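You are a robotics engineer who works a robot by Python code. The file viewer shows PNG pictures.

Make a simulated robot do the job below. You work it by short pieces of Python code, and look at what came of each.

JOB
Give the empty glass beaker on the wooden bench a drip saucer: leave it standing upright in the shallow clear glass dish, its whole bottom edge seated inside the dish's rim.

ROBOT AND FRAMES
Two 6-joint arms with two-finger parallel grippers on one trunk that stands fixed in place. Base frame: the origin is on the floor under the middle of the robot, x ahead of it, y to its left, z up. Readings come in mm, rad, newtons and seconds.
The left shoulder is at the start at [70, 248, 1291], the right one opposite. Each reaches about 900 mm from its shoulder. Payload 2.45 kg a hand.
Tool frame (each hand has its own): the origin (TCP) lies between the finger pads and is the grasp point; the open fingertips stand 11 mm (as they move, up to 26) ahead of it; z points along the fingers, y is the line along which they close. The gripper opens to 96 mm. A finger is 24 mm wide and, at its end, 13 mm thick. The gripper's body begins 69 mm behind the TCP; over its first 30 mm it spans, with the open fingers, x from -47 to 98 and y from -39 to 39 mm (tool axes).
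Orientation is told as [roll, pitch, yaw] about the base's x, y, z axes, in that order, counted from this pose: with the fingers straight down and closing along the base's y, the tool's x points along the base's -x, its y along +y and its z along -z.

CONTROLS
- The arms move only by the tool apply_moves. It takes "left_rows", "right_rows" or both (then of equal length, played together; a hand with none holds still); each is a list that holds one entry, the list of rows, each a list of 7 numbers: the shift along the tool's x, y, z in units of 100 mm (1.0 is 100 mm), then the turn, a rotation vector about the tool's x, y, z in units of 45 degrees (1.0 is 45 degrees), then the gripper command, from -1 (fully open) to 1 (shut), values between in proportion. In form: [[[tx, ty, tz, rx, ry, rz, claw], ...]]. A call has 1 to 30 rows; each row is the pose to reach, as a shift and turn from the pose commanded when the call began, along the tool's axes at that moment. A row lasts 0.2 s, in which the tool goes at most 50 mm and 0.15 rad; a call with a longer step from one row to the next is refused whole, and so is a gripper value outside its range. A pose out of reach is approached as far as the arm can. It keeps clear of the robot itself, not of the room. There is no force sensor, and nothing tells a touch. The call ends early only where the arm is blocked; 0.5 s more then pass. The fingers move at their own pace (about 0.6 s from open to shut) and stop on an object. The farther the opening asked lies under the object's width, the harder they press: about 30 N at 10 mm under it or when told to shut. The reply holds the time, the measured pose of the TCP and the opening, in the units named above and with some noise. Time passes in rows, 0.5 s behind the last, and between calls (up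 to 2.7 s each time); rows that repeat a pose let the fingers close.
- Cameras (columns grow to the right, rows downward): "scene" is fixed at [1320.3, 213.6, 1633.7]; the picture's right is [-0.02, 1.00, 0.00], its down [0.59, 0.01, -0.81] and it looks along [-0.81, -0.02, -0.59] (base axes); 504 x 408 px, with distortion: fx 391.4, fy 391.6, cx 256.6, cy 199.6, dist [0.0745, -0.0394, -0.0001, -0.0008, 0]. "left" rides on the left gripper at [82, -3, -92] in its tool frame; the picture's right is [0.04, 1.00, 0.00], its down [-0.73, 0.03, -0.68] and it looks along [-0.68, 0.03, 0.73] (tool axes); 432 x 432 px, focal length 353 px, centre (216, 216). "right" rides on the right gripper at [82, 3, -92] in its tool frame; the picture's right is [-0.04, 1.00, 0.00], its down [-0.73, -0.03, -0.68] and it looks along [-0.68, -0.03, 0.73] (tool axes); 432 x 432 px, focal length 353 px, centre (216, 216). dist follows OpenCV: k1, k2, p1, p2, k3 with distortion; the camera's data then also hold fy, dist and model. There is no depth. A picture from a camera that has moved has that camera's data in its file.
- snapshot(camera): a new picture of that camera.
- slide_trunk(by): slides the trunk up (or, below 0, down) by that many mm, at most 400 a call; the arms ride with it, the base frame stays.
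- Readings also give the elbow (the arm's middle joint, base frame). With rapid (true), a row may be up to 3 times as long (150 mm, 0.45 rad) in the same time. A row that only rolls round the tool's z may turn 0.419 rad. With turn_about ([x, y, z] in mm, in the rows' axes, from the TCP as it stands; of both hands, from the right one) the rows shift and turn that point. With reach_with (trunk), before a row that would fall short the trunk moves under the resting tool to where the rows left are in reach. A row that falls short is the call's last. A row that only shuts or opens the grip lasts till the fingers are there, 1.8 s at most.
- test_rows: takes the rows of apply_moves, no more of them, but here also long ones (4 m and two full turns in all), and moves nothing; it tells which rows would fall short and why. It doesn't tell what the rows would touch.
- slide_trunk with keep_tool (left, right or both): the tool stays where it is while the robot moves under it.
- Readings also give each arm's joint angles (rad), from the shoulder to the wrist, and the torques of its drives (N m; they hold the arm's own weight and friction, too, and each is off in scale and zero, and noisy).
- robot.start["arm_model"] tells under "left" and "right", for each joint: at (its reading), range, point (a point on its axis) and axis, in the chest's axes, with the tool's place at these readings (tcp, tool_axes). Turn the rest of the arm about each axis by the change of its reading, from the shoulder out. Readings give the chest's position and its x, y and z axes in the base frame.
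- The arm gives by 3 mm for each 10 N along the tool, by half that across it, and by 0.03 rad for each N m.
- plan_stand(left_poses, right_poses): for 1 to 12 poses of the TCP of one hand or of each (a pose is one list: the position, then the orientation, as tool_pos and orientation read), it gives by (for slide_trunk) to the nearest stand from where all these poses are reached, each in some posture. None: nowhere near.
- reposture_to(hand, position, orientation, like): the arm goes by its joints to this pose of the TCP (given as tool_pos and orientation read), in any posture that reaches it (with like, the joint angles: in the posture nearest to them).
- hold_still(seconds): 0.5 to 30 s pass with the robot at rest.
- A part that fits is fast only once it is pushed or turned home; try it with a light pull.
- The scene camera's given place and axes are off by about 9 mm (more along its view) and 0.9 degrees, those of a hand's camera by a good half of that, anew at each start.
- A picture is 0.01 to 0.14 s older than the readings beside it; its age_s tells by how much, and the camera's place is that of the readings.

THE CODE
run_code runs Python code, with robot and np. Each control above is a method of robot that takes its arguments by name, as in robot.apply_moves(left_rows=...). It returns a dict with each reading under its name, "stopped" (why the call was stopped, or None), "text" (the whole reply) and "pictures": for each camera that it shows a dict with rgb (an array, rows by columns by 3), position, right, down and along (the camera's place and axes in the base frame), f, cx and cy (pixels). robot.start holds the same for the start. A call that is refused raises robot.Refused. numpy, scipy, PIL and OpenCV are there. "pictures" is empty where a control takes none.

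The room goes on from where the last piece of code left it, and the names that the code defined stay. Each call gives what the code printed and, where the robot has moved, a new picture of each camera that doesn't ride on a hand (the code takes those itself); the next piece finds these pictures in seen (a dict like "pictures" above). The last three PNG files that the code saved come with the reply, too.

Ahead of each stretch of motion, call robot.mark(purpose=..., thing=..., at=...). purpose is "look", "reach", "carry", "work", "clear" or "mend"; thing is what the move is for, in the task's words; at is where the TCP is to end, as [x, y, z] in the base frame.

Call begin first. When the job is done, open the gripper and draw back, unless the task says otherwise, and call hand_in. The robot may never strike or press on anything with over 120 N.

Request:
begin()

```text
The code runs in /workdir/runs/start0.
time: 0.0
left_tool_pos: [679.0, 248.3, 1186.4]
left_orientation: [-0.002, -0.001, -0.001]
left_finger_gap: 96.0
left_joint angles: [2.258, 0.0, 0.0, 1.138, 0.0, -1.114, -0.002]
left_joint torques: [18.31, 1.84, 0.77, -7.42, 0.14, -0.15, 0.02]
left_elbow: [380.3, 248.4, 1504.2]
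right_tool_pos: [564.0, -247.7, 1189.7]
right_orientation: [0.0, 0.002, 0.001]
right_finger_gap: 96.3
right_joint angles: [2.546, 0.0, 0.0, 1.712, 0.0, -0.831, 0.0]
right_joint torques: [22.89, 0.25, -0.33, -5.1, 0.01, 0.02, -0.04]
right_elbow: [304.6, -247.3, 1583.9]
trunk travel left (down, up): [-775.0, 65.0]
chest position: [6.7, -0.7, 1289.3]
chest axes: [[1.0, 0.0, -0.0045], [0.0, 1.0, 0.0], [0.0045, 0.0, 1.0]]
at 0 s; pictures: scene
```

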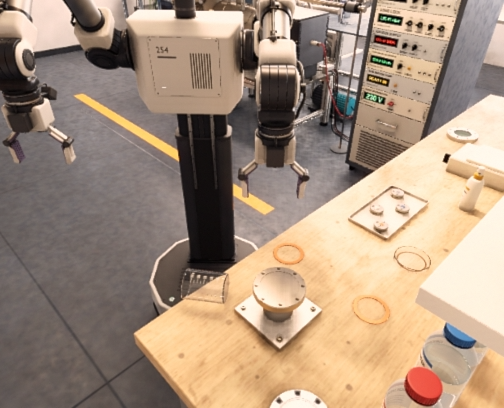

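```python
import numpy as np, cv2
from PIL import Image
print(robot.start.keys())
P=robot.start['pictures']
for k,v in P.items():
    print(k,{a:b for a,b in v.items() if a!='rgb'})
im=P['scene']['rgb']
Image.fromarray(im).resize((1512,1224),Image.LANCZOS).save('scene.png')
for c in ['left','right']:
    r=robot.snapshot(camera=c)
    p=r['pictures'][c]
    print({a:b for a,b in p.items() if a!='rgb'})
    globals()['p0_'+c]=p
    Image.fromarray(p['rgb']).resize((864,864),Image.LANCZOS).save(c+'.png')
print(robot.start['arm_model'])
```

```text
dict_keys(['stopped', 'text', 'time', 'left_tool_pos', 'left_orientation', 'left_finger_gap', 'left_joint angles', 'left_joint torques', 'left_elbow', 'right_tool_pos', 'right_orientation', 'right_finger_gap', 'right_joint angles', 'right_joint torques', 'right_elbow', 'trunk travel left (down, up)', 'chest position', 'chest axes', 'pictures', 'arm_model'])
scene {'position': array([1320.3,  213.6, 1633.7]), 'right': array([-0.0212,  0.9998,  0.    ]), 'down': array([ 0.5881,  0.0124, -0.8087]), 'along': array([-0.8085, -0.0171, -0.5882]), 'f': 391.4, 'cx': 256.6, 'cy': 199.6, 'fy': 391.6, 'dist': array([ 0.0745, -0.0394, -0.0001, -0.0008,  0.    ]), 'model': 'radial', 'age_s': 0.127}
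right {'position': array([ 482.4, -245.7, 1279.2]), 'right': array([ 4.230e-02,  9.991e-01, -7.000e-04]), 'down': array([ 0.7348, -0.0306,  0.6776]), 'along': array([ 0.677 , -0.0293, -0.7355]), 'f': 353.4, 'cx': 216.0, 'cy': 216.0, 'age_s': 0.115}
left {'position': array([ 599.4,  244.5, 1278.6]), 'right': array([-3.970e-02,  9.992e-01, -6.000e-04]), 'down': array([0.7333, 0.0296, 0.6793]), 'along': array([ 0.6788,  0.0265, -0.7339]), 'f': 353.4, 'cx': 216.0, 'cy': 216.0, 'age_s': 0.12}
{'position': array([ 599.4,  244.5, 1278.6]), 'right': array([-3.970e-02,  9.992e-01, -6.000e-04]), 'down': array([0.7333, 0.0296, 0.6793]), 'along': array([ 0.6788,  0.0265, -0.7339]), 'f': 353.4, 'cx': 216.0, 'cy': 216.0, 'age_s': 0.12}
{'position': array([ 482.4, -245.7, 1279.2]), 'right': array([ 4.230e-02,  9.991e-01, -7.000e-04]), 'down': array([ 0.7348, -0.0306,  0.6776]), 'along': array([ 0.677 , -0.0293, -0.7355]), 'f': 353.4, 'cx': 216.0, 'cy': 216.0, 'age_s': 0.115}
{'left': {'at': [2.25793, 0.0, 0.0, 1.13883, 0.0007, -1.11387, -0.00087], 'range': [[-1.15192, 2.96706], [-0.40143, 2.56563], [0.0, 0.0], [0.03491, 2.51327], [-2.86234, 2.86234], [-2.00713, 2.00713], [-3.00197, 3.00197]], 'point': [[64.2, 175.9, 0.5], [64.2, 248.2, 0.5], [151.1, 248.2, 72.5], [373.4, 248.2, 216.3], [476.6, 248.2, 201.2], [667.5, 248.2, 109.7], [668.0, 248.2, 54.7]], 'axis': [[0.0, -1.0, 0.0], [-0.6378, 0.0, 0.7702], [0.0, 0.0, 0.0], [0.0, 1.0, 0.0], [-0.9017, 0.0, 0.4324], [0.0003, -1.0, 0.0007], [-0.0098, 0.0007, 1.0]], 'slides': [False, False, False, False, False, False, False], 'tcp': [669.5, 248.1, -96.9], 'tool_axes': [[-1.0, 0.0005, -0.0098], [0.0006, 1.0, -0.0007], [0.0098, -0.0007, -1.0]]}, 'right': {'at': [2.54661, 0.00017, 0.0, 1.71269, -0.00017, -0.83025, 0.0], 'range': [[-1.15192, 2.96706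], [-0.40143, 2.56563], [0.0, 0.0], [0.03491, 2.51327], [-2.86234, 2.86234], [-2.00713, 2.00713], [-3.00197, 3.00197]], 'point': [[64.2, -175.9, 0.5], [64.2, -248.3, 0.5], [127.0, -248.3, 94.2], [299.2, -248.3, 295.4], [394.0, -248.3, 251.9], [551.3, -248.3, 110.4], [551.8, -248.3, 55.4]], 'axis': [[0.0, -1.0, 0.0], [0.8306, 0.0, -0.5568], [0.0, 0.0, 0.0], [0.0001, 1.0, 0.0001], [0.7435, 0.0, -0.6687], [0.0, -1.0, 0.0], [0.008, 0.0, -1.0]], 'slides': [False, False, False, False, False, False, False], 'tcp': [553.0, -248.3, -96.2], 'tool_axes': [[-1.0, 0.0, -0.008], [0.0, 1.0, 0.0], [0.008, 0.0, -1.0]]}}
at 0 s; pictures: scene.png, left.png, right.png
```

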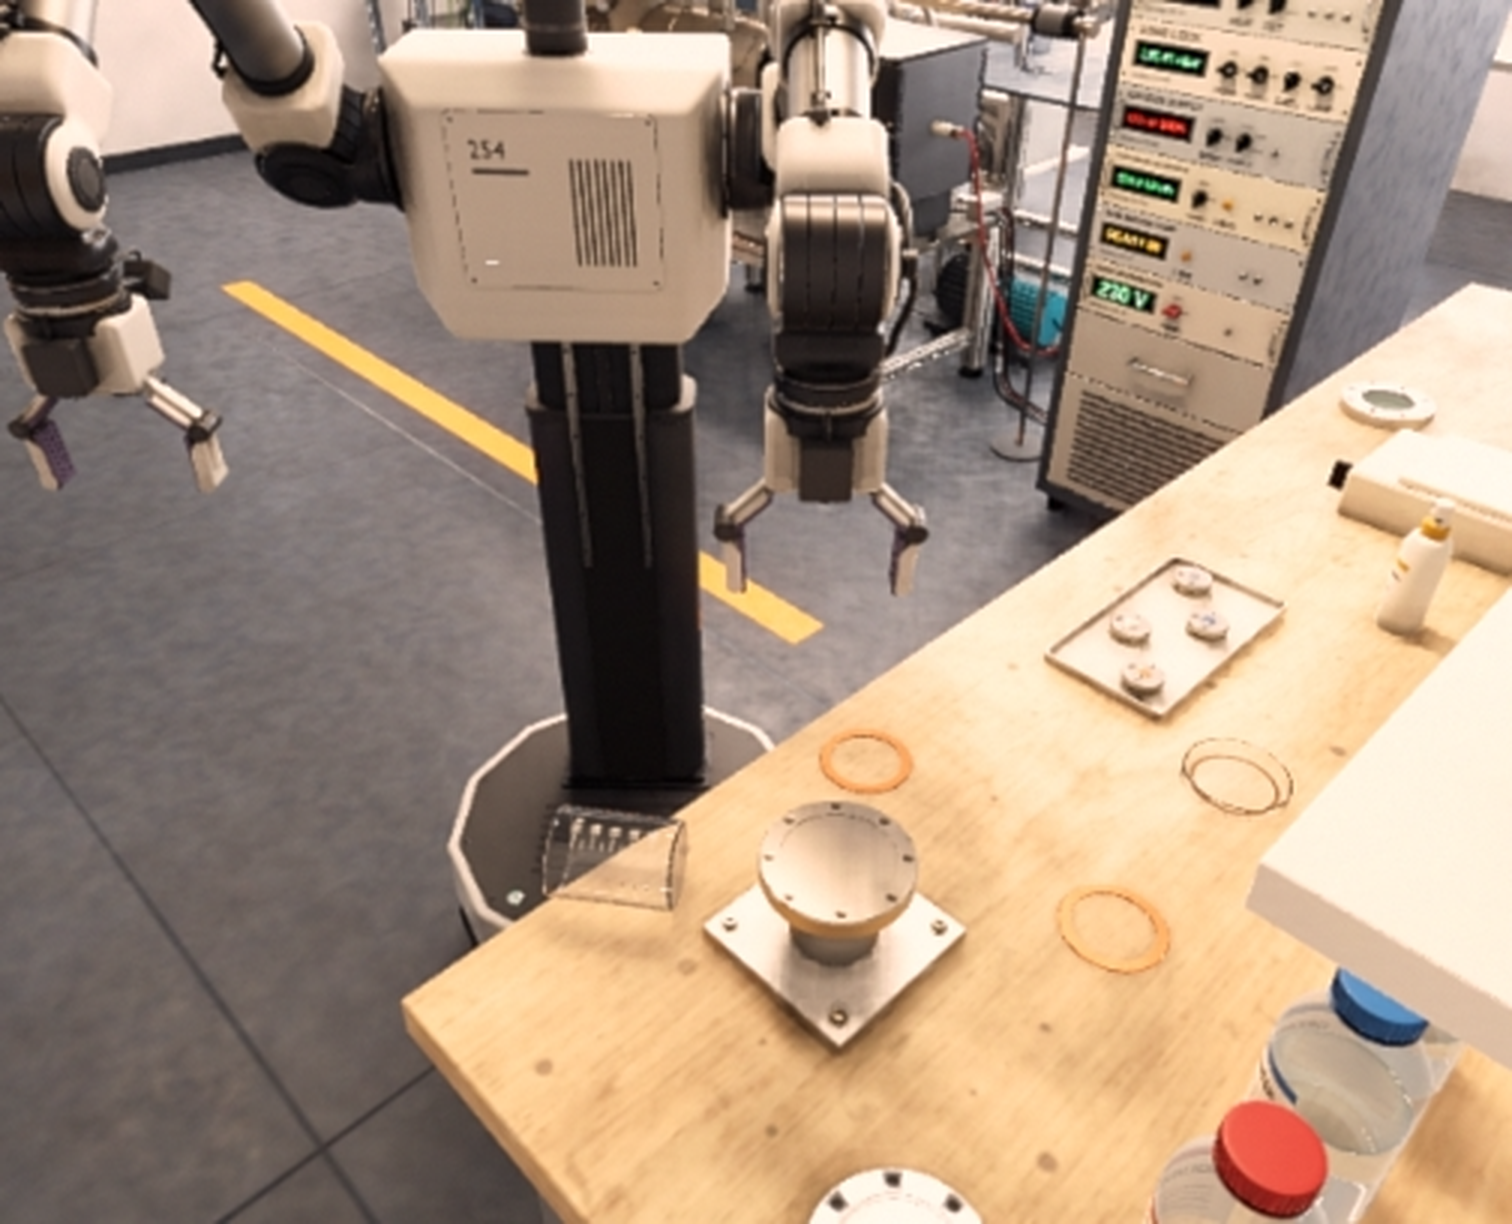

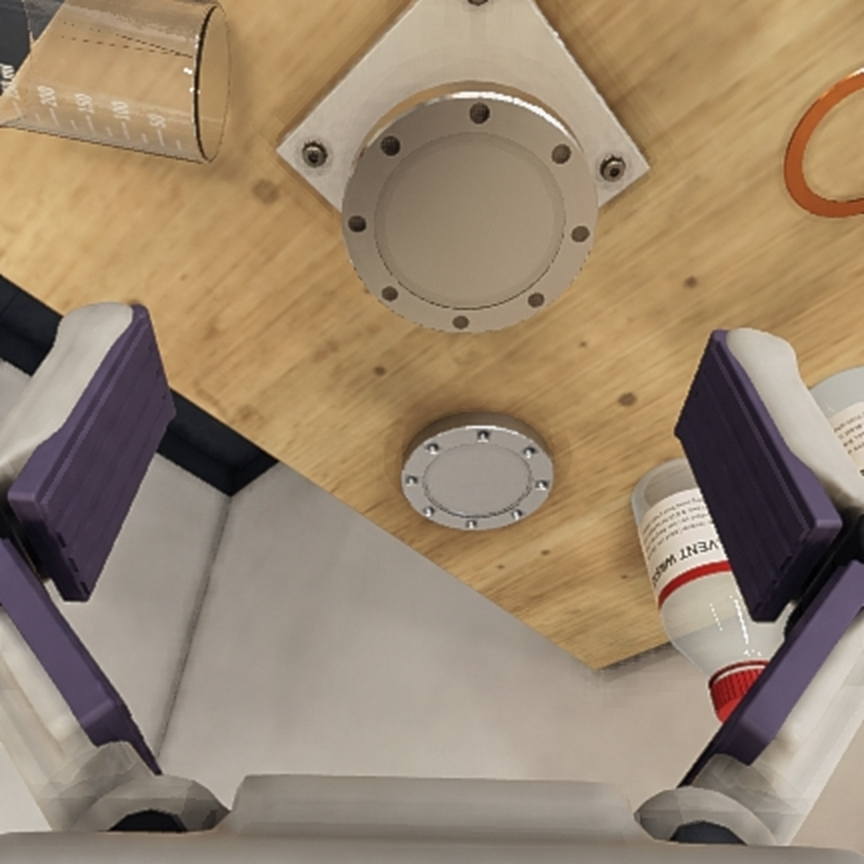

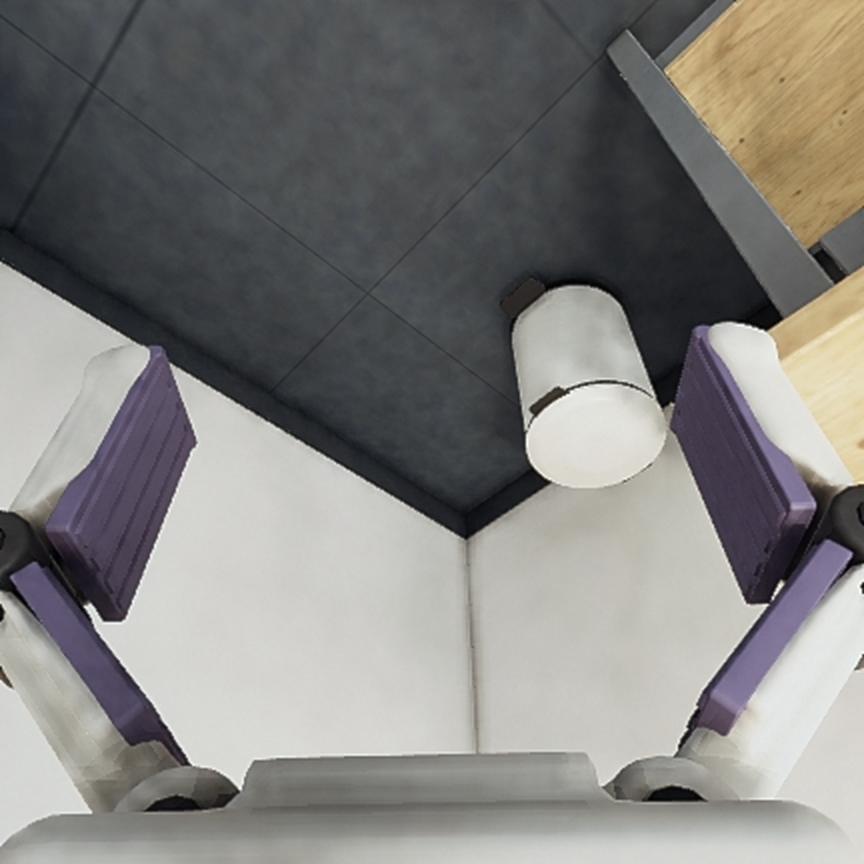

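```python
def ray(p,u,v):
    if 'dist' in p:
        K=np.array([[p['f'],0,p['cx']],[0,p['fy'],p['cy']],[0,0,1]])
        x,y=cv2.undistortPoints(np.array([[[u,v]]],float),K,np.array(p['dist']))[0,0]
    else:
        x=(u-p['cx'])/p['f'];y=(v-p['cy'])/p['f']
    d=np.array(p['along'])+x*np.array(p['right'])+y*np.array(p['down'])
    return np.array(p['position']),d/np.linalg.norm(d)
def onz(p,u,v,z):
    o,d=ray(p,u,v);return o+d*(z-o[2])/d[2]
def proj(p,X):
    X=np.atleast_2d(X)-np.array(p['position'])
    c=np.stack([X@p['right'],X@p['down'],X@p['along']],1)
    x=c[:,0]/c[:,2];y=c[:,1]/c[:,2]
    if 'dist' in p:
        k1,k2,p1,p2,k3=p['dist'];r2=x*x+y*y;s=1+k1*r2+k2*r2**2+k3*r2**3
        x,y=x*s+2*p1*x*y+p2*(r2+2*x*x),y*s+p1*(r2+2*y*y)+2*p2*x*y
    return np.stack([p['cx']+p['f']*x,p['cy']+p.get('fy',p['f'])*y],1)
def tri(*obs):
    A=np.zeros((3,3));b=np.zeros(3);R=[]
    for p,u,v in obs:
        o,d=ray(p,u,v);M=np.eye(3)-np.outer(d,d);A+=M;b+=M@o;R.append((o,d))
    X=np.linalg.solve(A,b)
    return X,[float(np.linalg.norm(np.cross(X-o,d))) for o,d in R]
def crop(p,box,s,name,grid=10):
    im=Image.fromarray(p['rgb']).crop(box).resize(((box[2]-box[0])*s,(box[3]-box[1])*s),Image.BICUBIC)
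    a=np.array(im).copy()
    if grid:
        for u in range((box[0]//grid+1)*grid,box[2],grid):
            x=int((u-box[0]+.5)*s);cv2.line(a,(x,0),(x,8),(0,0,255),1);cv2.putText(a,str(u),(x-12,20),0,0.4,(0,0,255),1)
        for v in range((box[1]//grid+1)*grid,box[3],grid):
            y=int((v-box[1]+.5)*s);cv2.line(a,(0,y),(8,y),(0,0,255),1);cv2.putText(a,str(v),(10,y+4),0,0.4,(0,0,255),1)
    Image.fromarray(a).save(name)
    return a
S0=robot.snapshot(camera='scene')['pictures']['scene']
crop(S0,(165,250,335,360),8,'a.png')
crop(S0,(370,225,450,290),14,'b.png')
crop(p0_left,(0,0,140,110),8,'c.png')
```

```text
at 0 s; pictures: a.png, b.png, c.png
```

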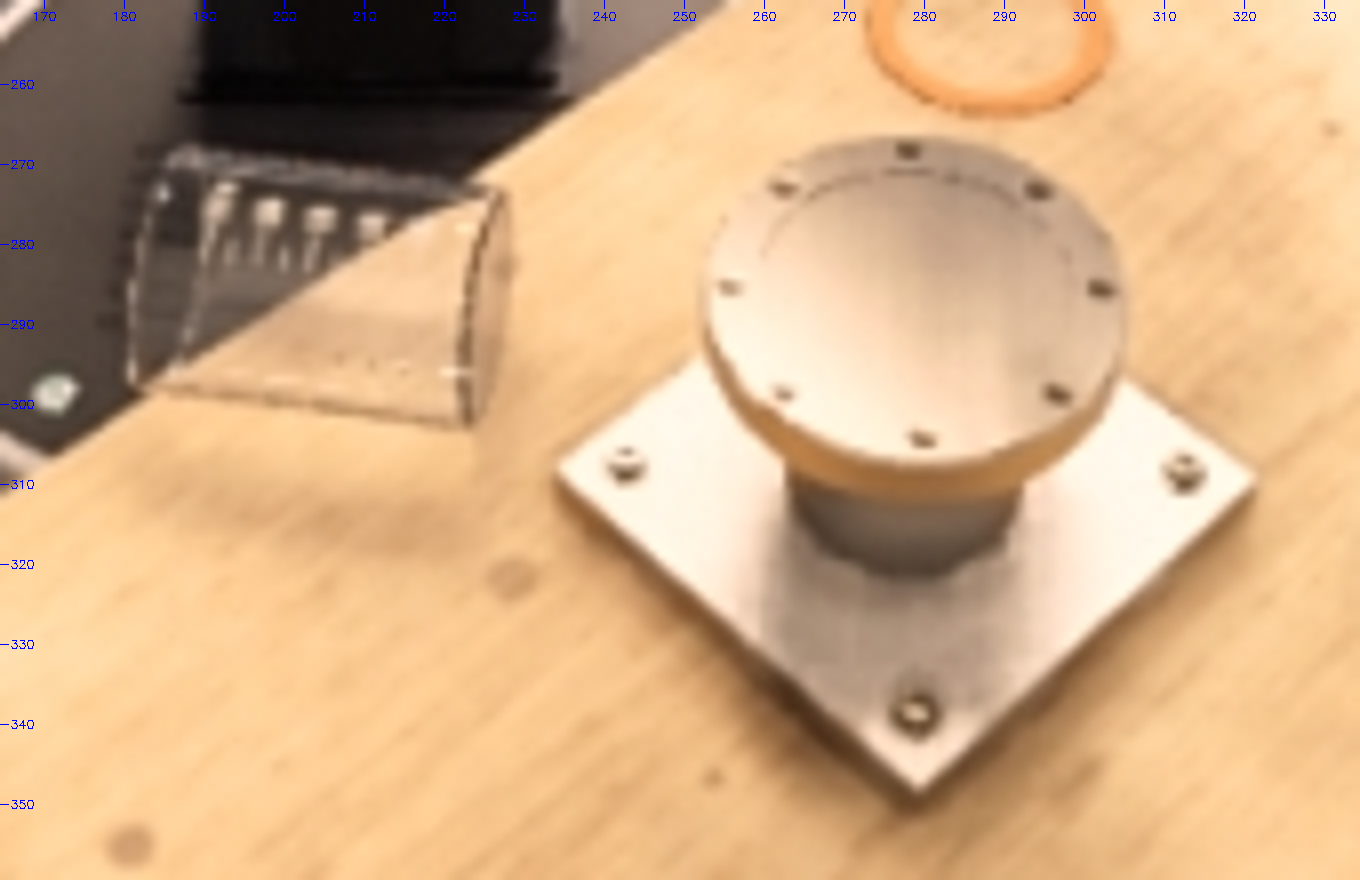

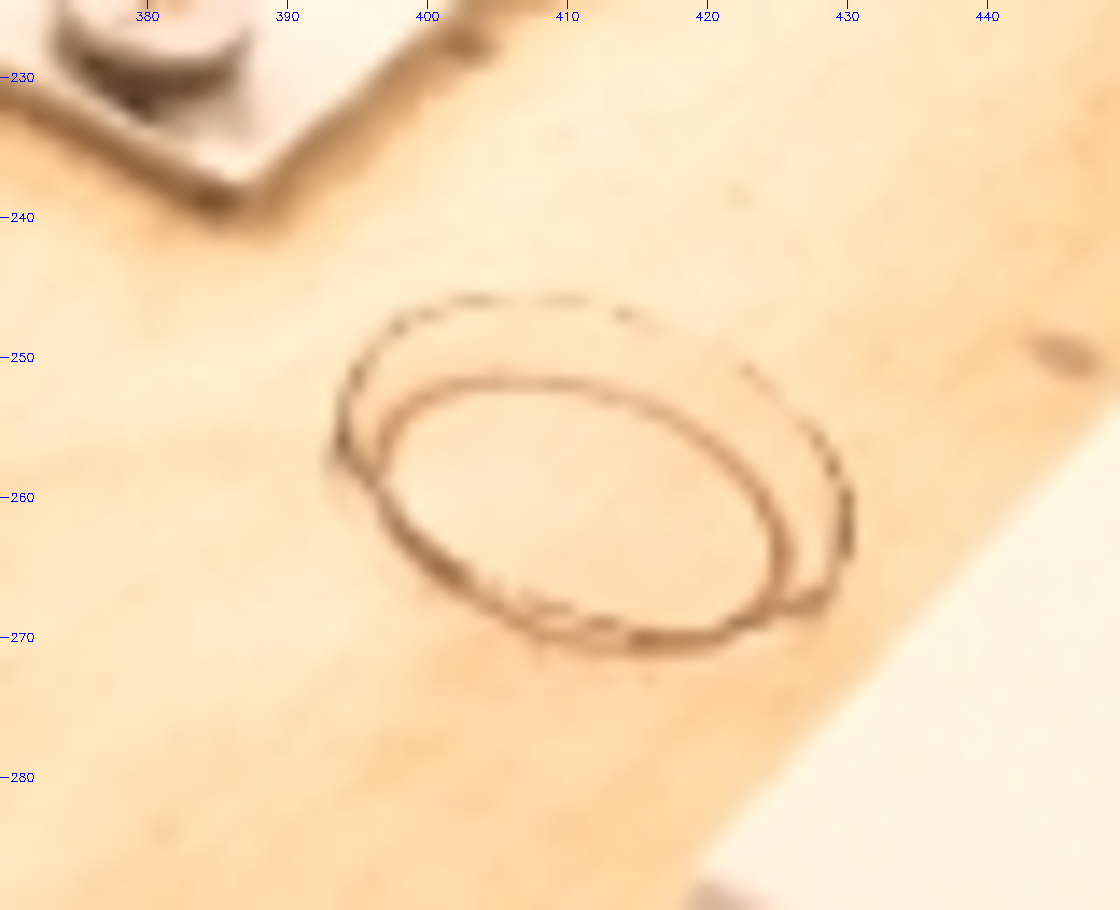

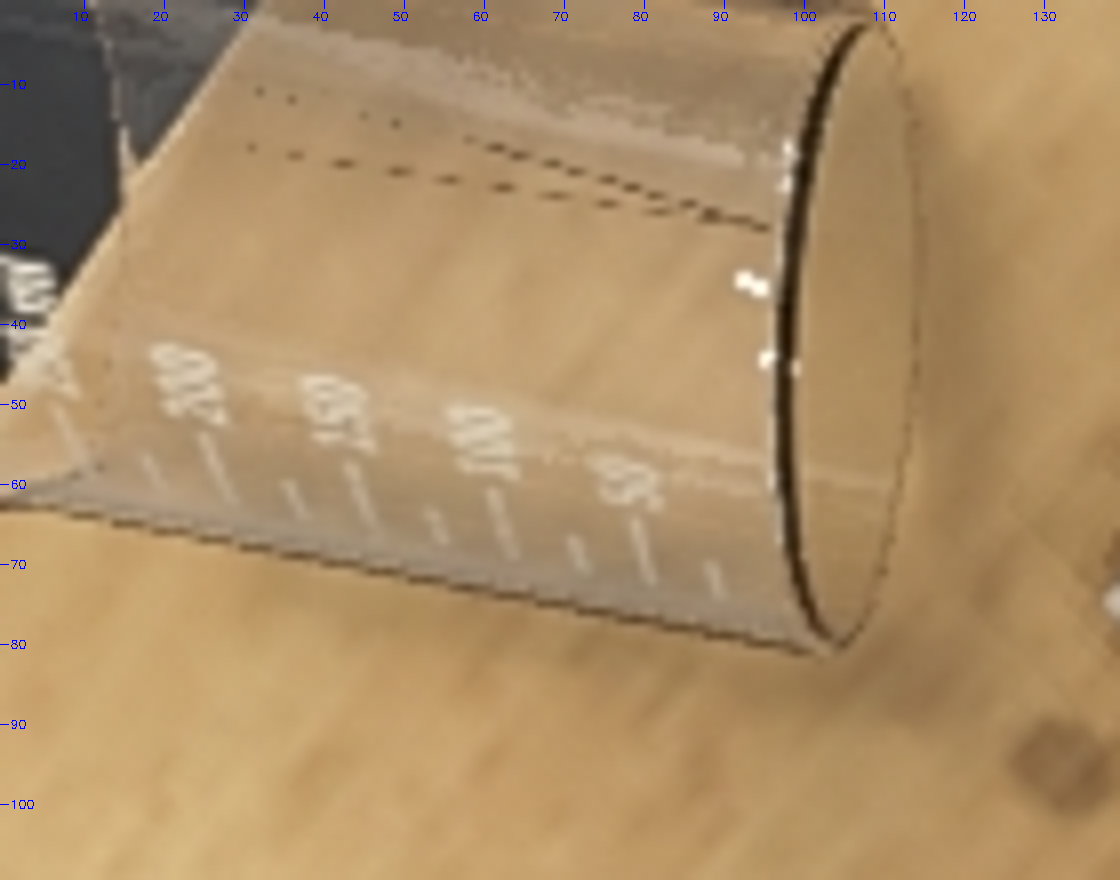

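```python
L0=p0_left
def h(u,v): return (u/2-.25,v/2-.25)
def t(u,v): return (u/3-1/3,v/3-1/3)
pairs={'knot1':((228.3,322),(132.3,95.3)),
'knot2':(t(772,1130),h(379,371)),
'knot3':(t(1046,1162),h(627,400)),
'knot4':(t(1045,1027),h(691,282)),
'boltL':((242.7,307.5),h(314,154)),
'boltR':((312.6,308.5),h(612,167)),
'cornL':((233.8,308),h(277,150)),
'cornR':((321.7,309.3),h(649,167)),
'holeT':((278,268.3),h(479,113)),
'holeB':((279.7,304.5),h(461,322)),
'holeL':((255.7,285.3),h(357,223)),
'holeR':((302,285.5),h(580,234)),
'hole2T':(t(893,1179),h(484,436)),
}
for k,(a,b) in pairs.items():
    X,e=tri((S0,*a),(L0,*b));print(k,X.round(1),np.round(e,1))
```

```text
knot1 [772.9 147.9 895.3] [9. 9.]
knot2 [896.4 212.6 897.4] [7.1 7.1]
knot3 [912.2 386.1 900.2] [6.3 6.3]
knot4 [816.7 402.2 902.2] [6.9 6.9]
boltL [744.7 179.1 910.8] [9.2 9.2]
boltR [743.8 335.2 915.4] [7.8 7.8]
cornL [744.6 159.1 907.8] [9.6 9.6]
cornR [743.7 355.3 913.7] [7.4 7.4]
holeT [695.2 257.5 989. ] [8.9 8.9]
holeB [794.4 257.9 987. ] [8.1 8.1]
holeL [745.  208.  985.9] [8.6 8.6]
holeR [744.1 306.8 990.3] [8.1 8.1]
hole2T [935.7 287.2 916.5] [6.6 6.6]
at 0 s; pictures: none, as the robot has not moved
```

```python
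for k,(u,v,z) in {'dish':(411,261.3,901),'bk bottom':(225,287.5,935),'bk mouth':(185,283,935),'benchcorner':(134.5,333,900),'edge2':(490,95,900),'tray1':(385,238,905),'tray2':(348.5,218,910),'tray3':(392,186,910),'tray4':(428,201,910),'spray':(467,207,900),'ring1':(288.7,254,900),'ring2':(371,309,900)}.items():
    print(k,onz(S0,u,v,z).round(0))
for z in (1100,1150,1200,1250,1300,1350):
    print(z,onz(S0,420,288,z).round(0),onz(S0,503,228,z).round(0),onz(S0,503,342,z).round(0))
print(onz(L0,105,42,935), onz(L0,0,20,935))
print(proj(S0,[[679,248.3-48,1175.4],[679,248.3+48,1175.4],[564,-247.7-48,1178.7],[564,-247.7+48,1178.7]]))
crop(S0,(225,120,325,210),12,'a.png')
crop(S0,(0,90,100,180),12,'b.png')
crop(S0,(340,150,504,408),5,'c.png',20)
```

```text
dish [576. 598. 901.]
bk bottom [707. 128. 935.]
bk mouth [695.  33. 935.]
benchcorner [805. -60. 900.]
edge2 [-576. 1309.  900.]
tray1 [492. 552. 905.]
tray2 [412. 465. 910.]
tray3 [241. 634. 910.]
tray4 [322. 723. 910.]
spray [337. 836. 900.]
ring1 [557. 283. 900.]
ring2 [731. 463. 900.]
1100 [ 844.  490. 1100.] [ 676.  710. 1100.] [ 946.  580. 1100.]
1150 [ 888.  464. 1150.] [ 736.  663. 1150.] [ 981.  546. 1150.]
1200 [ 933.  438. 1200.] [ 796.  617. 1200.] [1016.  512. 1200.]
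1250 [ 978.  412. 1250.] [ 857.  570. 1250.] [1051.  477. 1250.]
1300 [1022.  386. 1300.] [ 917.  524. 1300.] [1086.  443. 1300.]
1350 [1067.  360. 1350.] [ 978.  477. 1350.] [1121.  408. 1350.]
[705.62285819 147.38289289 935.        ] [691.11721133  58.62145633 935.        ]
[[256.74804982 196.27844457]
 [304.54315985 196.86103246]
 [ 34.60900102 162.16234293]
 [ 78.54420824 162.85032039]]
at 0 s; pictures: a.png, b.png, c.png
```

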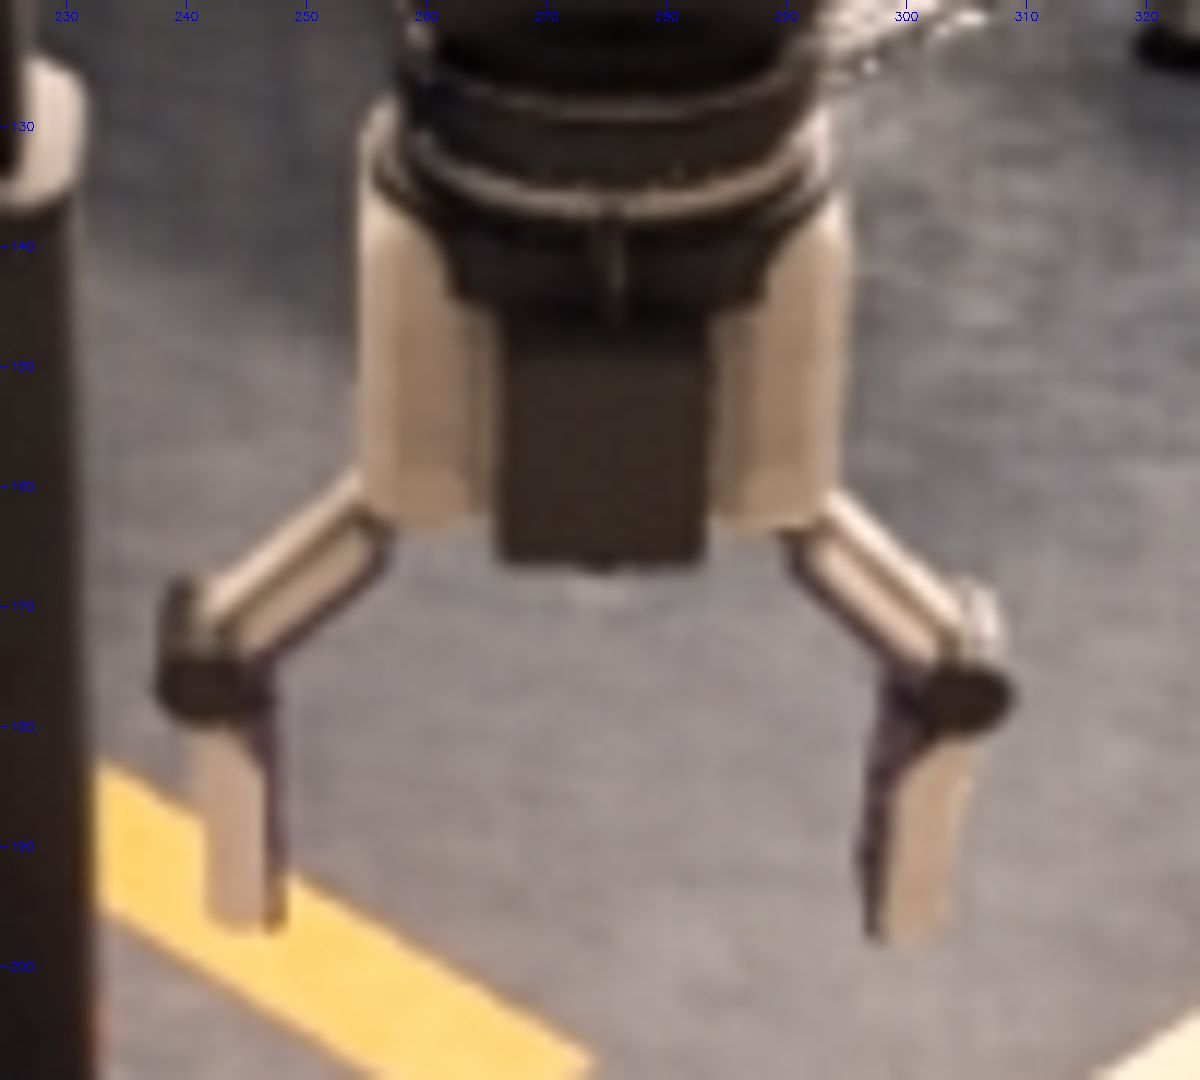

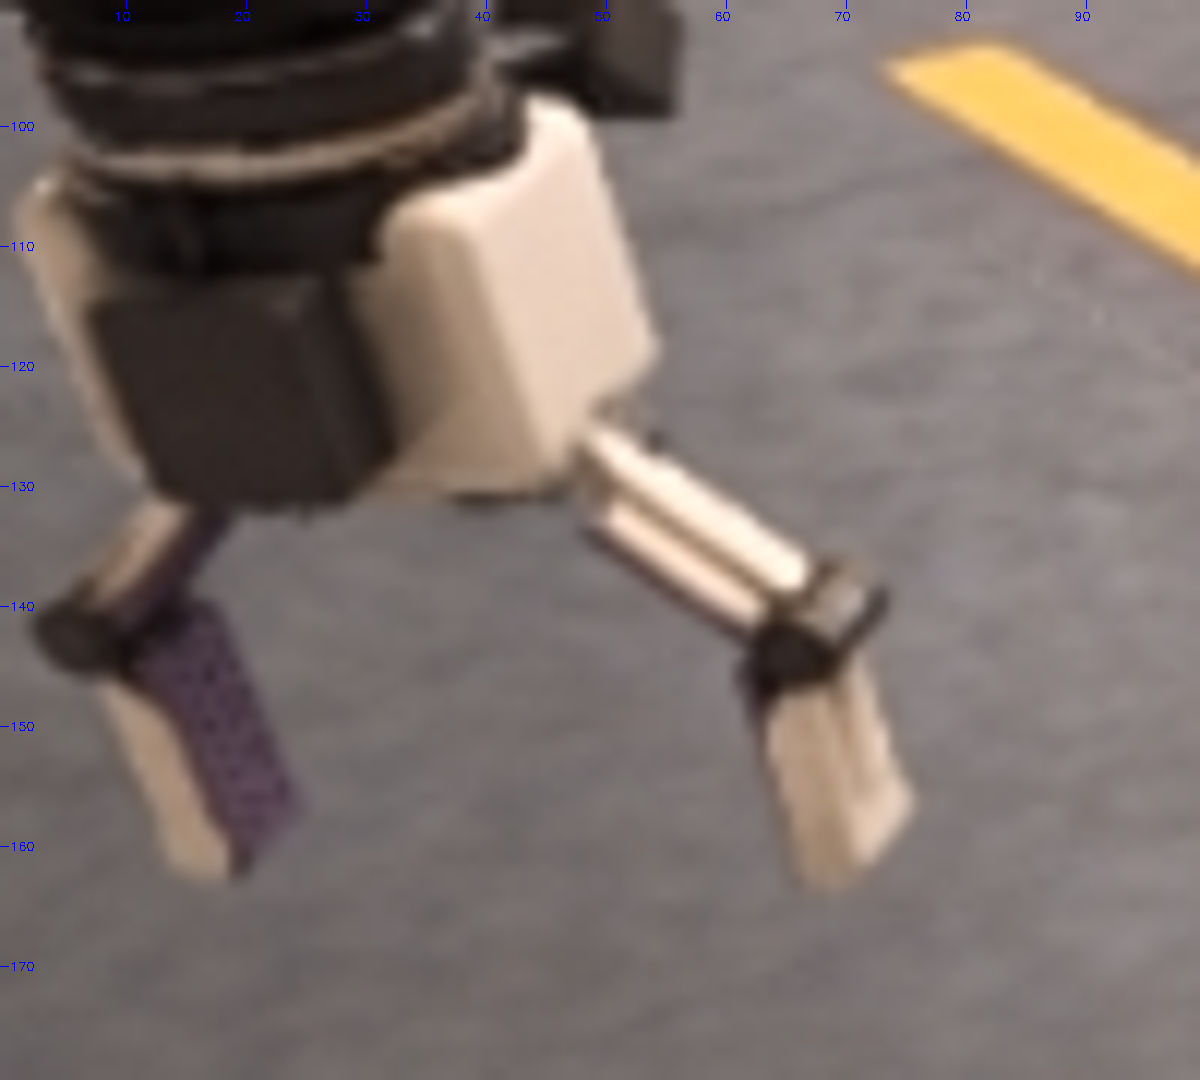

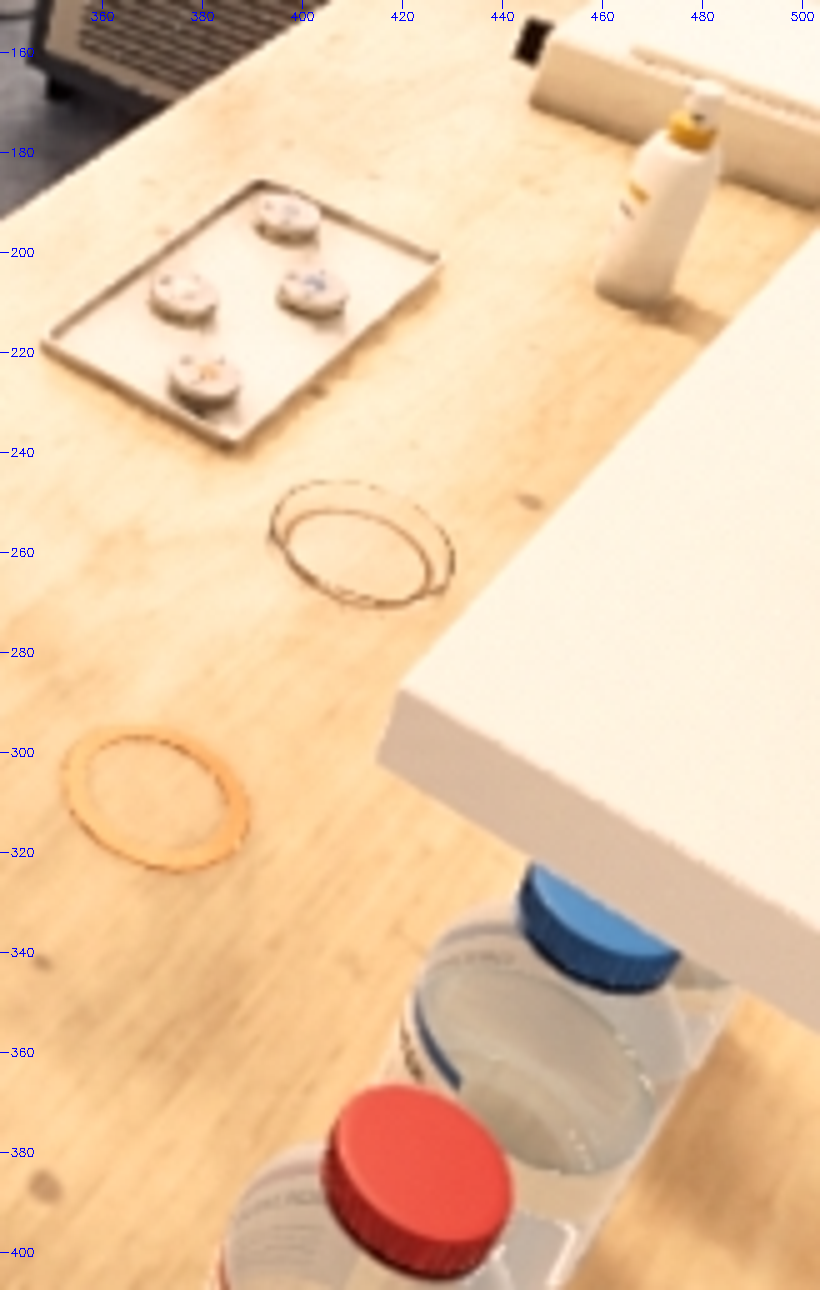

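```python
from scipy.spatial.transform import Rotation as Rot, Slerp
from scipy.optimize import least_squares
R0=np.diag([-1.,1,-1])
def ori2R(o): return Rot.from_euler('xyz',o).as_matrix()@R0
def R2ori(R): return Rot.from_matrix(R@R0.T).as_euler('xyz')
AM=robot.start['arm_model']
CH=np.array(robot.start['chest position']);CA=np.array(robot.start['chest axes']).T
def fk(q,hand='left',dz=0,full=False):
    m=AM[hand];R=np.eye(3);tt=np.zeros(3);pts=[]
    for i in range(7):
        p=np.array(m['point'][i]);pts.append(R@p+tt)
        ax=np.array(m['axis'][i])
        if np.linalg.norm(ax)<.5: continue
        Ri=Rot.from_rotvec(ax/np.linalg.norm(ax)*(q[i]-m['at'][i])).as_matrix()
        tt=tt+R@(p-Ri@p);R=R@Ri
    pos=R@np.array(m['tcp'])+tt;Rt=R@np.array(m['tool_axes']).T
    o=CH+[0,0,dz]
    if full: return CA@pos+o,CA@Rt,np.array([CA@p+o for p in pts])
    return CA@pos+o,CA@Rt
print(fk(robot.start['left_joint angles'],full=True))
IDX=[0,1,3,4,5,6]
def ik(pos,R,q0,hand='left',dz=0):
    rg=np.array(AM[hand]['range'])[IDX]
    def f(x):
        q=np.zeros(7);q[IDX]=x;p,Rr=fk(q,hand,dz)
        return np.r_[p-pos,200*Rot.from_matrix(Rr@R.T).as_rotvec()]
    x0=np.clip(np.array(q0)[IDX],rg[:,0]+1e-3,rg[:,1]-1e-3)
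    s=least_squares(f,x0,bounds=(rg[:,0],rg[:,1]),max_nfev=60)
    q=np.zeros(7);q[IDX]=s.x
    return q,np.linalg.norm(s.fun)
Z=np.array([0,0,1.])
bk=np.array([700,100,935.]);a=np.array([np.sin(np.radians(8)),np.cos(np.radians(8)),0])
def graspR(a,th,sgn,roll=0):
    z=-np.cos(th)*Z+np.sin(th)*a
    x=sgn*(np.sin(th)*Z+np.cos(th)*a)
    R=np.stack([x,np.cross(z,x),z],1)
    return Rot.from_rotvec(a*roll).as_matrix()@R
q00=np.array(robot.start['left_joint angles'])
for th in (15,25,35,45):
  for sgn in (1,-1):
    for dz in (0,-100,-200):
        q,e=ik(bk-a*10,graspR(a,np.radians(th),sgn),q00,dz=dz)
        print(th,sgn,dz,q.round(2),round(e,1))
```

```text
(array([ 676.0050376 ,  247.52975253, 1189.67412669]), array([[-1.00003797e+00,  2.03242001e-03,  6.06991460e-03],
       [ 1.93892270e-03,  9.99998358e-01, -7.17861386e-05],
       [-6.06969168e-03, -6.53283667e-05, -1.00003997e+00]]), array([[  70.90225   ,  175.2       , 1289.5111    ],
       [  70.90225   ,  247.5       , 1289.5111    ],
       [ 158.12123716,  247.5       , 1361.1261555 ],
       [ 381.05834064,  247.5       , 1503.94141145],
       [ 484.20435683,  247.5       , 1488.46983659],
       [ 674.77565281,  247.49997227, 1396.28226339],
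       [ 675.07050973,  247.53453583, 1341.28023501]]))
15 1 0 [ 1.62 -0.33  0.    0.63 -0.27 -1.06 -1.24] 0.0
15 1 -100 [ 1.87 -0.35  0.    0.8  -0.18 -1.1  -1.29] 0.0
15 1 -200 [ 2.03 -0.35  0.    0.81 -0.11 -1.24 -1.36] 0.0
15 -1 0 [ 1.62 -0.33  0.    0.63 -0.27 -1.06  1.9 ] 0.0
15 -1 -100 [ 1.87 -0.35  0.    0.8  -0.18 -1.1   1.85] 0.0
15 -1 -200 [ 2.03 -0.35  0.    0.81 -0.11 -1.24  1.78] 0.0
25 1 0 [ 1.53 -0.37  0.    0.47 -0.47 -1.22 -1.14] 0.0
25 1 -100 [ 1.81 -0.4   0.    0.72 -0.35 -1.21 -1.18] 0.0
25 1 -200 [ 1.99 -0.4   0.    0.75 -0.28 -1.32 -1.27] 0.0
25 -1 0 [ 1.53 -0.37  0.    0.47 -0.47 -1.22  2.  ] 0.0
25 -1 -100 [ 1.81 -0.4   0.    0.72 -0.35 -1.21  1.96] 0.0
25 -1 -200 [ 1.99 -0.4   0.    0.74 -0.28 -1.32  1.88] 0.0
35 1 0 [ 1.35 -0.4   0.    0.14 -0.67 -1.43 -1.15] 4.9
35 1 -100 [ 1.45 -0.4   0.    0.03 -0.6  -1.64 -1.27] 12.5
35 1 -200 [ 1.82 -0.4   0.    0.45 -0.44 -1.56 -1.26] 17.4
35 -1 0 [ 1.35 -0.4   0.    0.14 -0.67 -1.43  2.  ] 4.9
35 -1 -100 [ 1.45 -0.4   0.    0.03 -0.6  -1.64  1.87] 12.5
35 -1 -200 [ 1.82 -0.4   0.    0.44 -0.44 -1.56  1.88] 17.4
45 1 0 [ 1.31 -0.4   0.    0.11 -0.79 -1.46 -1.13] 26.3
45 1 -100 [ 1.43 -0.4   0.    0.03 -0.72 -1.65 -1.26] 29.7
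45 1 -200 [ 1.59 -0.4   0.    0.03 -0.66 -1.78 -1.35] 32.4
45 -1 0 [ 1.31 -0.4   0.    0.11 -0.79 -1.46  2.01] 26.3
45 -1 -100 [ 1.43 -0.4   0.    0.03 -0.72 -1.65  1.88] 29.8
45 -1 -200 [ 1.59 -0.4   0.    0.03 -0.66 -1.78  1.79] 32.4
at 0 s; pictures: none, as the robot has not moved
```

```python
def placeR(psi,th):
    hd=np.array([np.cos(psi),np.sin(psi),0])
    z=np.cos(th)*hd-np.sin(th)*Z
    x=np.sin(th)*hd+np.cos(th)*Z
    return np.stack([x,np.cross(z,x),z],1)
dish=np.array([576,612,900.])
rng=np.random.default_rng(0)
rgL=np.array(AM['left']['range'])
for th in (28,):
  for psi in (-60,-45,-30,-15,0,15,30,45,60,80):
    for dz in (0,-100):
        sols=[]
        for k in range(10):
            q0=rng.uniform(rgL[:,0],rgL[:,1])
            q,e=ik(dish+[0,0,62],placeR(np.radians(psi),np.radians(th)),q0,dz=dz)
            if e<.5 and not any(np.abs(q-s).max()<.05 for s in sols): sols.append(q)
        for q in sols: print(th,psi,dz,q.round(2),fk(q,dz=dz,full=True)[2][[3,5]].round(0).tolist())
```

```text
28 -60 -100 [ 1.65  0.91  0.    0.53  0.91 -1.62  0.98] [[302.0, 545.0, 1177.0], [485.0, 770.0, 1059.0]]
28 -60 -100 [ 1.65  0.92  0.    0.54 -2.24  1.62 -2.16] [[302.0, 545.0, 1177.0], [485.0, 770.0, 1059.0]]
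28 -45 0 [ 1.55  0.91  0.    0.76 -2.    1.33 -2.32] [[300.0, 545.0, 1253.0], [447.0, 741.0, 1059.0]]
28 -45 0 [ 1.55  0.91  0.    0.76  1.14 -1.33  0.82] [[300.0, 545.0, 1253.0], [447.0, 741.0, 1059.0]]
28 -45 -100 [ 2.    1.04  0.    1.    0.76 -1.18  0.96] [[256.0, 572.0, 1240.0], [447.0, 741.0, 1059.0]]
28 -45 -100 [ 2.    1.04  0.    1.   -2.38  1.18 -2.18] [[256.0, 572.0, 1240.0], [447.0, 741.0, 1059.0]]
28 -30 0 [ 1.78  1.    0.    1.11 -1.92  1.   -2.46] [[276.0, 564.0, 1300.0], [418.0, 703.0, 1059.0]]
28 -30 0 [ 1.77  1.    0.    1.11  1.22 -1.    0.69] [[276.0, 563.0, 1300.0], [418.0, 703.0, 1059.0]]
28 -30 -100 [ 2.26  1.19  0.    1.29 -2.45  0.75 -2.15] [[199.0, 596.0, 1255.0], [418.0, 703.0, 1059.0]]
28 -30 -100 [ 2.26  1.19  0.    1.29  0.69 -0.75  0.99] [[200.0, 596.0, 1255.0], [418.0, 703.0, 1059.0]]
28 -15 0 [ 1.92  1.06  0.    1.36  1.51 -0.74  0.45] [[254.0, 575.0, 1323.0], [400.0, 659.0, 1059.0]]
28 -15 0 [ 1.92  1.06  0.    1.36 -1.63  0.74 -2.7 ] [[254.0, 575.0, 1323.0], [400.0, 659.0, 1059.0]]
28 -15 -100 [ 2.49  1.34  0.    1.52  0.69 -0.31  0.98] [[148.0, 613.0, 1239.0], [400.0, 659.0, 1059.0]]
28 -15 -100 [ 2.49  1.34  0.    1.52 -2.45  0.31 -2.17] [[148.0, 613.0, 1239.0], [400.0, 659.0, 1059.0]]
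28 0 0 [ 1.99  1.06  0.    1.54  2.04 -0.65  0.05] [[250.0, 576.0, 1335.0], [394.0, 612.0, 1059.0]]
28 0 -100 [ 2.6   1.42  0.    1.69 -0.39  0.14  2.1 ] [[126.0, 619.0, 1221.0], [394.0, 612.0, 1059.0]]
28 0 -100 [ 2.6   1.42  0.    1.69  2.75 -0.14 -1.04] [[126.0, 619.0, 1221.0], [394.0, 612.0, 1059.0]]
28 15 0 [ 1.99  0.99  0.    1.66 -0.57  0.76  2.9 ] [[272.0, 562.0, 1344.0], [400.0, 565.0, 1059.0]]
28 15 0 [ 1.99  0.99  0.    1.66  2.58 -0.76 -0.24] [[272.0, 562.0, 1344.0], [400.0, 565.0, 1059.0]]
28 15 -100 [ 2.49  1.28  0.    1.81 -0.15  0.51  2.14] [[161.0, 607.0, 1257.0], [400.0, 565.0, 1059.0]]
28 30 0 [ 1.95  0.86  0.    1.72 -0.15  0.91  2.84] [[310.0, 532.0, 1353.0], [418.0, 521.0, 1059.0]]
28 30 -100 [2.36 1.06 0.   1.87 0.05 0.81 2.36] [[223.0, 575.0, 1298.0], [418.0, 521.0, 1059.0]]
28 45 0 [1.91 0.71 0.   1.71 0.24 1.   2.87] [[351.0, 491.0, 1357.0], [447.0, 483.0, 1059.0]]
28 45 -100 [ 2.25  0.84  0.    1.86 -2.81 -0.98 -0.6 ] [[285.0, 528.0, 1323.0], [447.0, 483.0, 1059.0]]
28 45 -100 [2.25 0.84 0.   1.86 0.34 0.98 2.54] [[285.0, 528.0, 1323.0], [447.0, 483.0, 1059.0]]
28 60 0 [1.87 0.56 0.   1.64 0.63 1.01 2.87] [[383.0, 449.0, 1355.0], [485.0, 454.0, 1059.0]]
28 60 0 [ 1.87  0.56  0.    1.64 -2.51 -1.01 -0.28] [[383.0, 449.0, 1355.0], [485.0, 454.0, 1059.0]]
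28 60 -100 [ 2.17  0.66  0.    1.79 -2.46 -1.04 -0.51] [[334.0, 477.0, 1332.0], [485.0, 454.0, 1059.0]]
28 60 -100 [2.17 0.66 0.   1.79 0.68 1.04 2.63] [[334.0, 477.0, 1332.0], [485.0, 454.0, 1059.0]]
28 80 0 [1.81 0.43 0.   1.45 1.17 1.   2.74] [[410.0, 403.0, 1340.0], [544.0, 432.0, 1059.0]]
28 80 0 [ 1.81  0.43  0.    1.44 -1.97 -1.   -0.4 ] [[410.0, 403.0, 1340.0], [544.0, 432.0, 1059.0]]
28 80 -100 [2.08 0.48 0.   1.6  1.18 1.08 2.6 ] [[377.0, 422.0, 1323.0], [544.0, 432.0, 1059.0]]
28 80 -100 [ 2.08  0.48  0.    1.6  -1.97 -1.08 -0.54] [[377.0, 422.0, 1323.0], [544.0, 432.0, 1059.0]]
at 0 s; pictures: none, as the robot has not moved
```

```python
camT=dict(position=np.array([82,-3,-92.]),f=353.4,cx=216,cy=216)
Rl=ori2R(robot.start['left_orientation']);pl=np.array(robot.start['left_tool_pos'])
for k in ('right','down','along'): camT[k]=Rl.T@L0[k]
print(camT, Rl.T@(L0['position']-pl))
print(proj(camT,[[12,-48,11],[-12,-48,11],[12,48,11],[-12,48,11],[12,-48,-26],[-12,-48,-26],[12,48,-26],[-12,48,-26]]))
crop(L0,(0,140,110,320),7,'a.png')
crop(L0,(322,150,432,330),7,'b.png')
for i in range(4):
    r=robot.snapshot(camera='left');print({k:v for k,v in r.items() if k.startswith('left_') and k[5:8] in('too','ori')}, r['pictures']['left']['position'], r['pictures']['left']['along'])
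```

```text
{'position': array([ 82.,  -3., -92.]), 'f': 353.4, 'cx': 216, 'cy': 216, 'right': array([ 0.04069976,  0.99915892, -0.00143902]), 'down': array([-0.73394897,  0.02897609, -0.6786257 ]), 'along': array([-0.67803892,  0.02864789,  0.73452258])} [ 79.50392042  -4.0641493  -92.2716063 ]
[[ 76.8805739  158.4893438 ]
 [ 90.77376587 210.34168191]
 [352.04980822 167.64991442]
 [333.88095666 217.43148017]
 [ 37.13417011 235.72577742]
 [ 60.26216583 288.95152098]
 [390.20382754 245.26153927]
 [362.22932882 295.8344954 ]]
{} [ 599.4  244.5 1278.6] [ 0.6788  0.0265 -0.7339]
{} [ 599.4  244.5 1278.6] [ 0.6788  0.0265 -0.7339]
{} [ 599.4  244.5 1278.6] [ 0.6788  0.0265 -0.7339]
{} [ 599.4  244.5 1278.6] [ 0.6788  0.0265 -0.7339]
at 0 s; pictures: a.png, b.png
```

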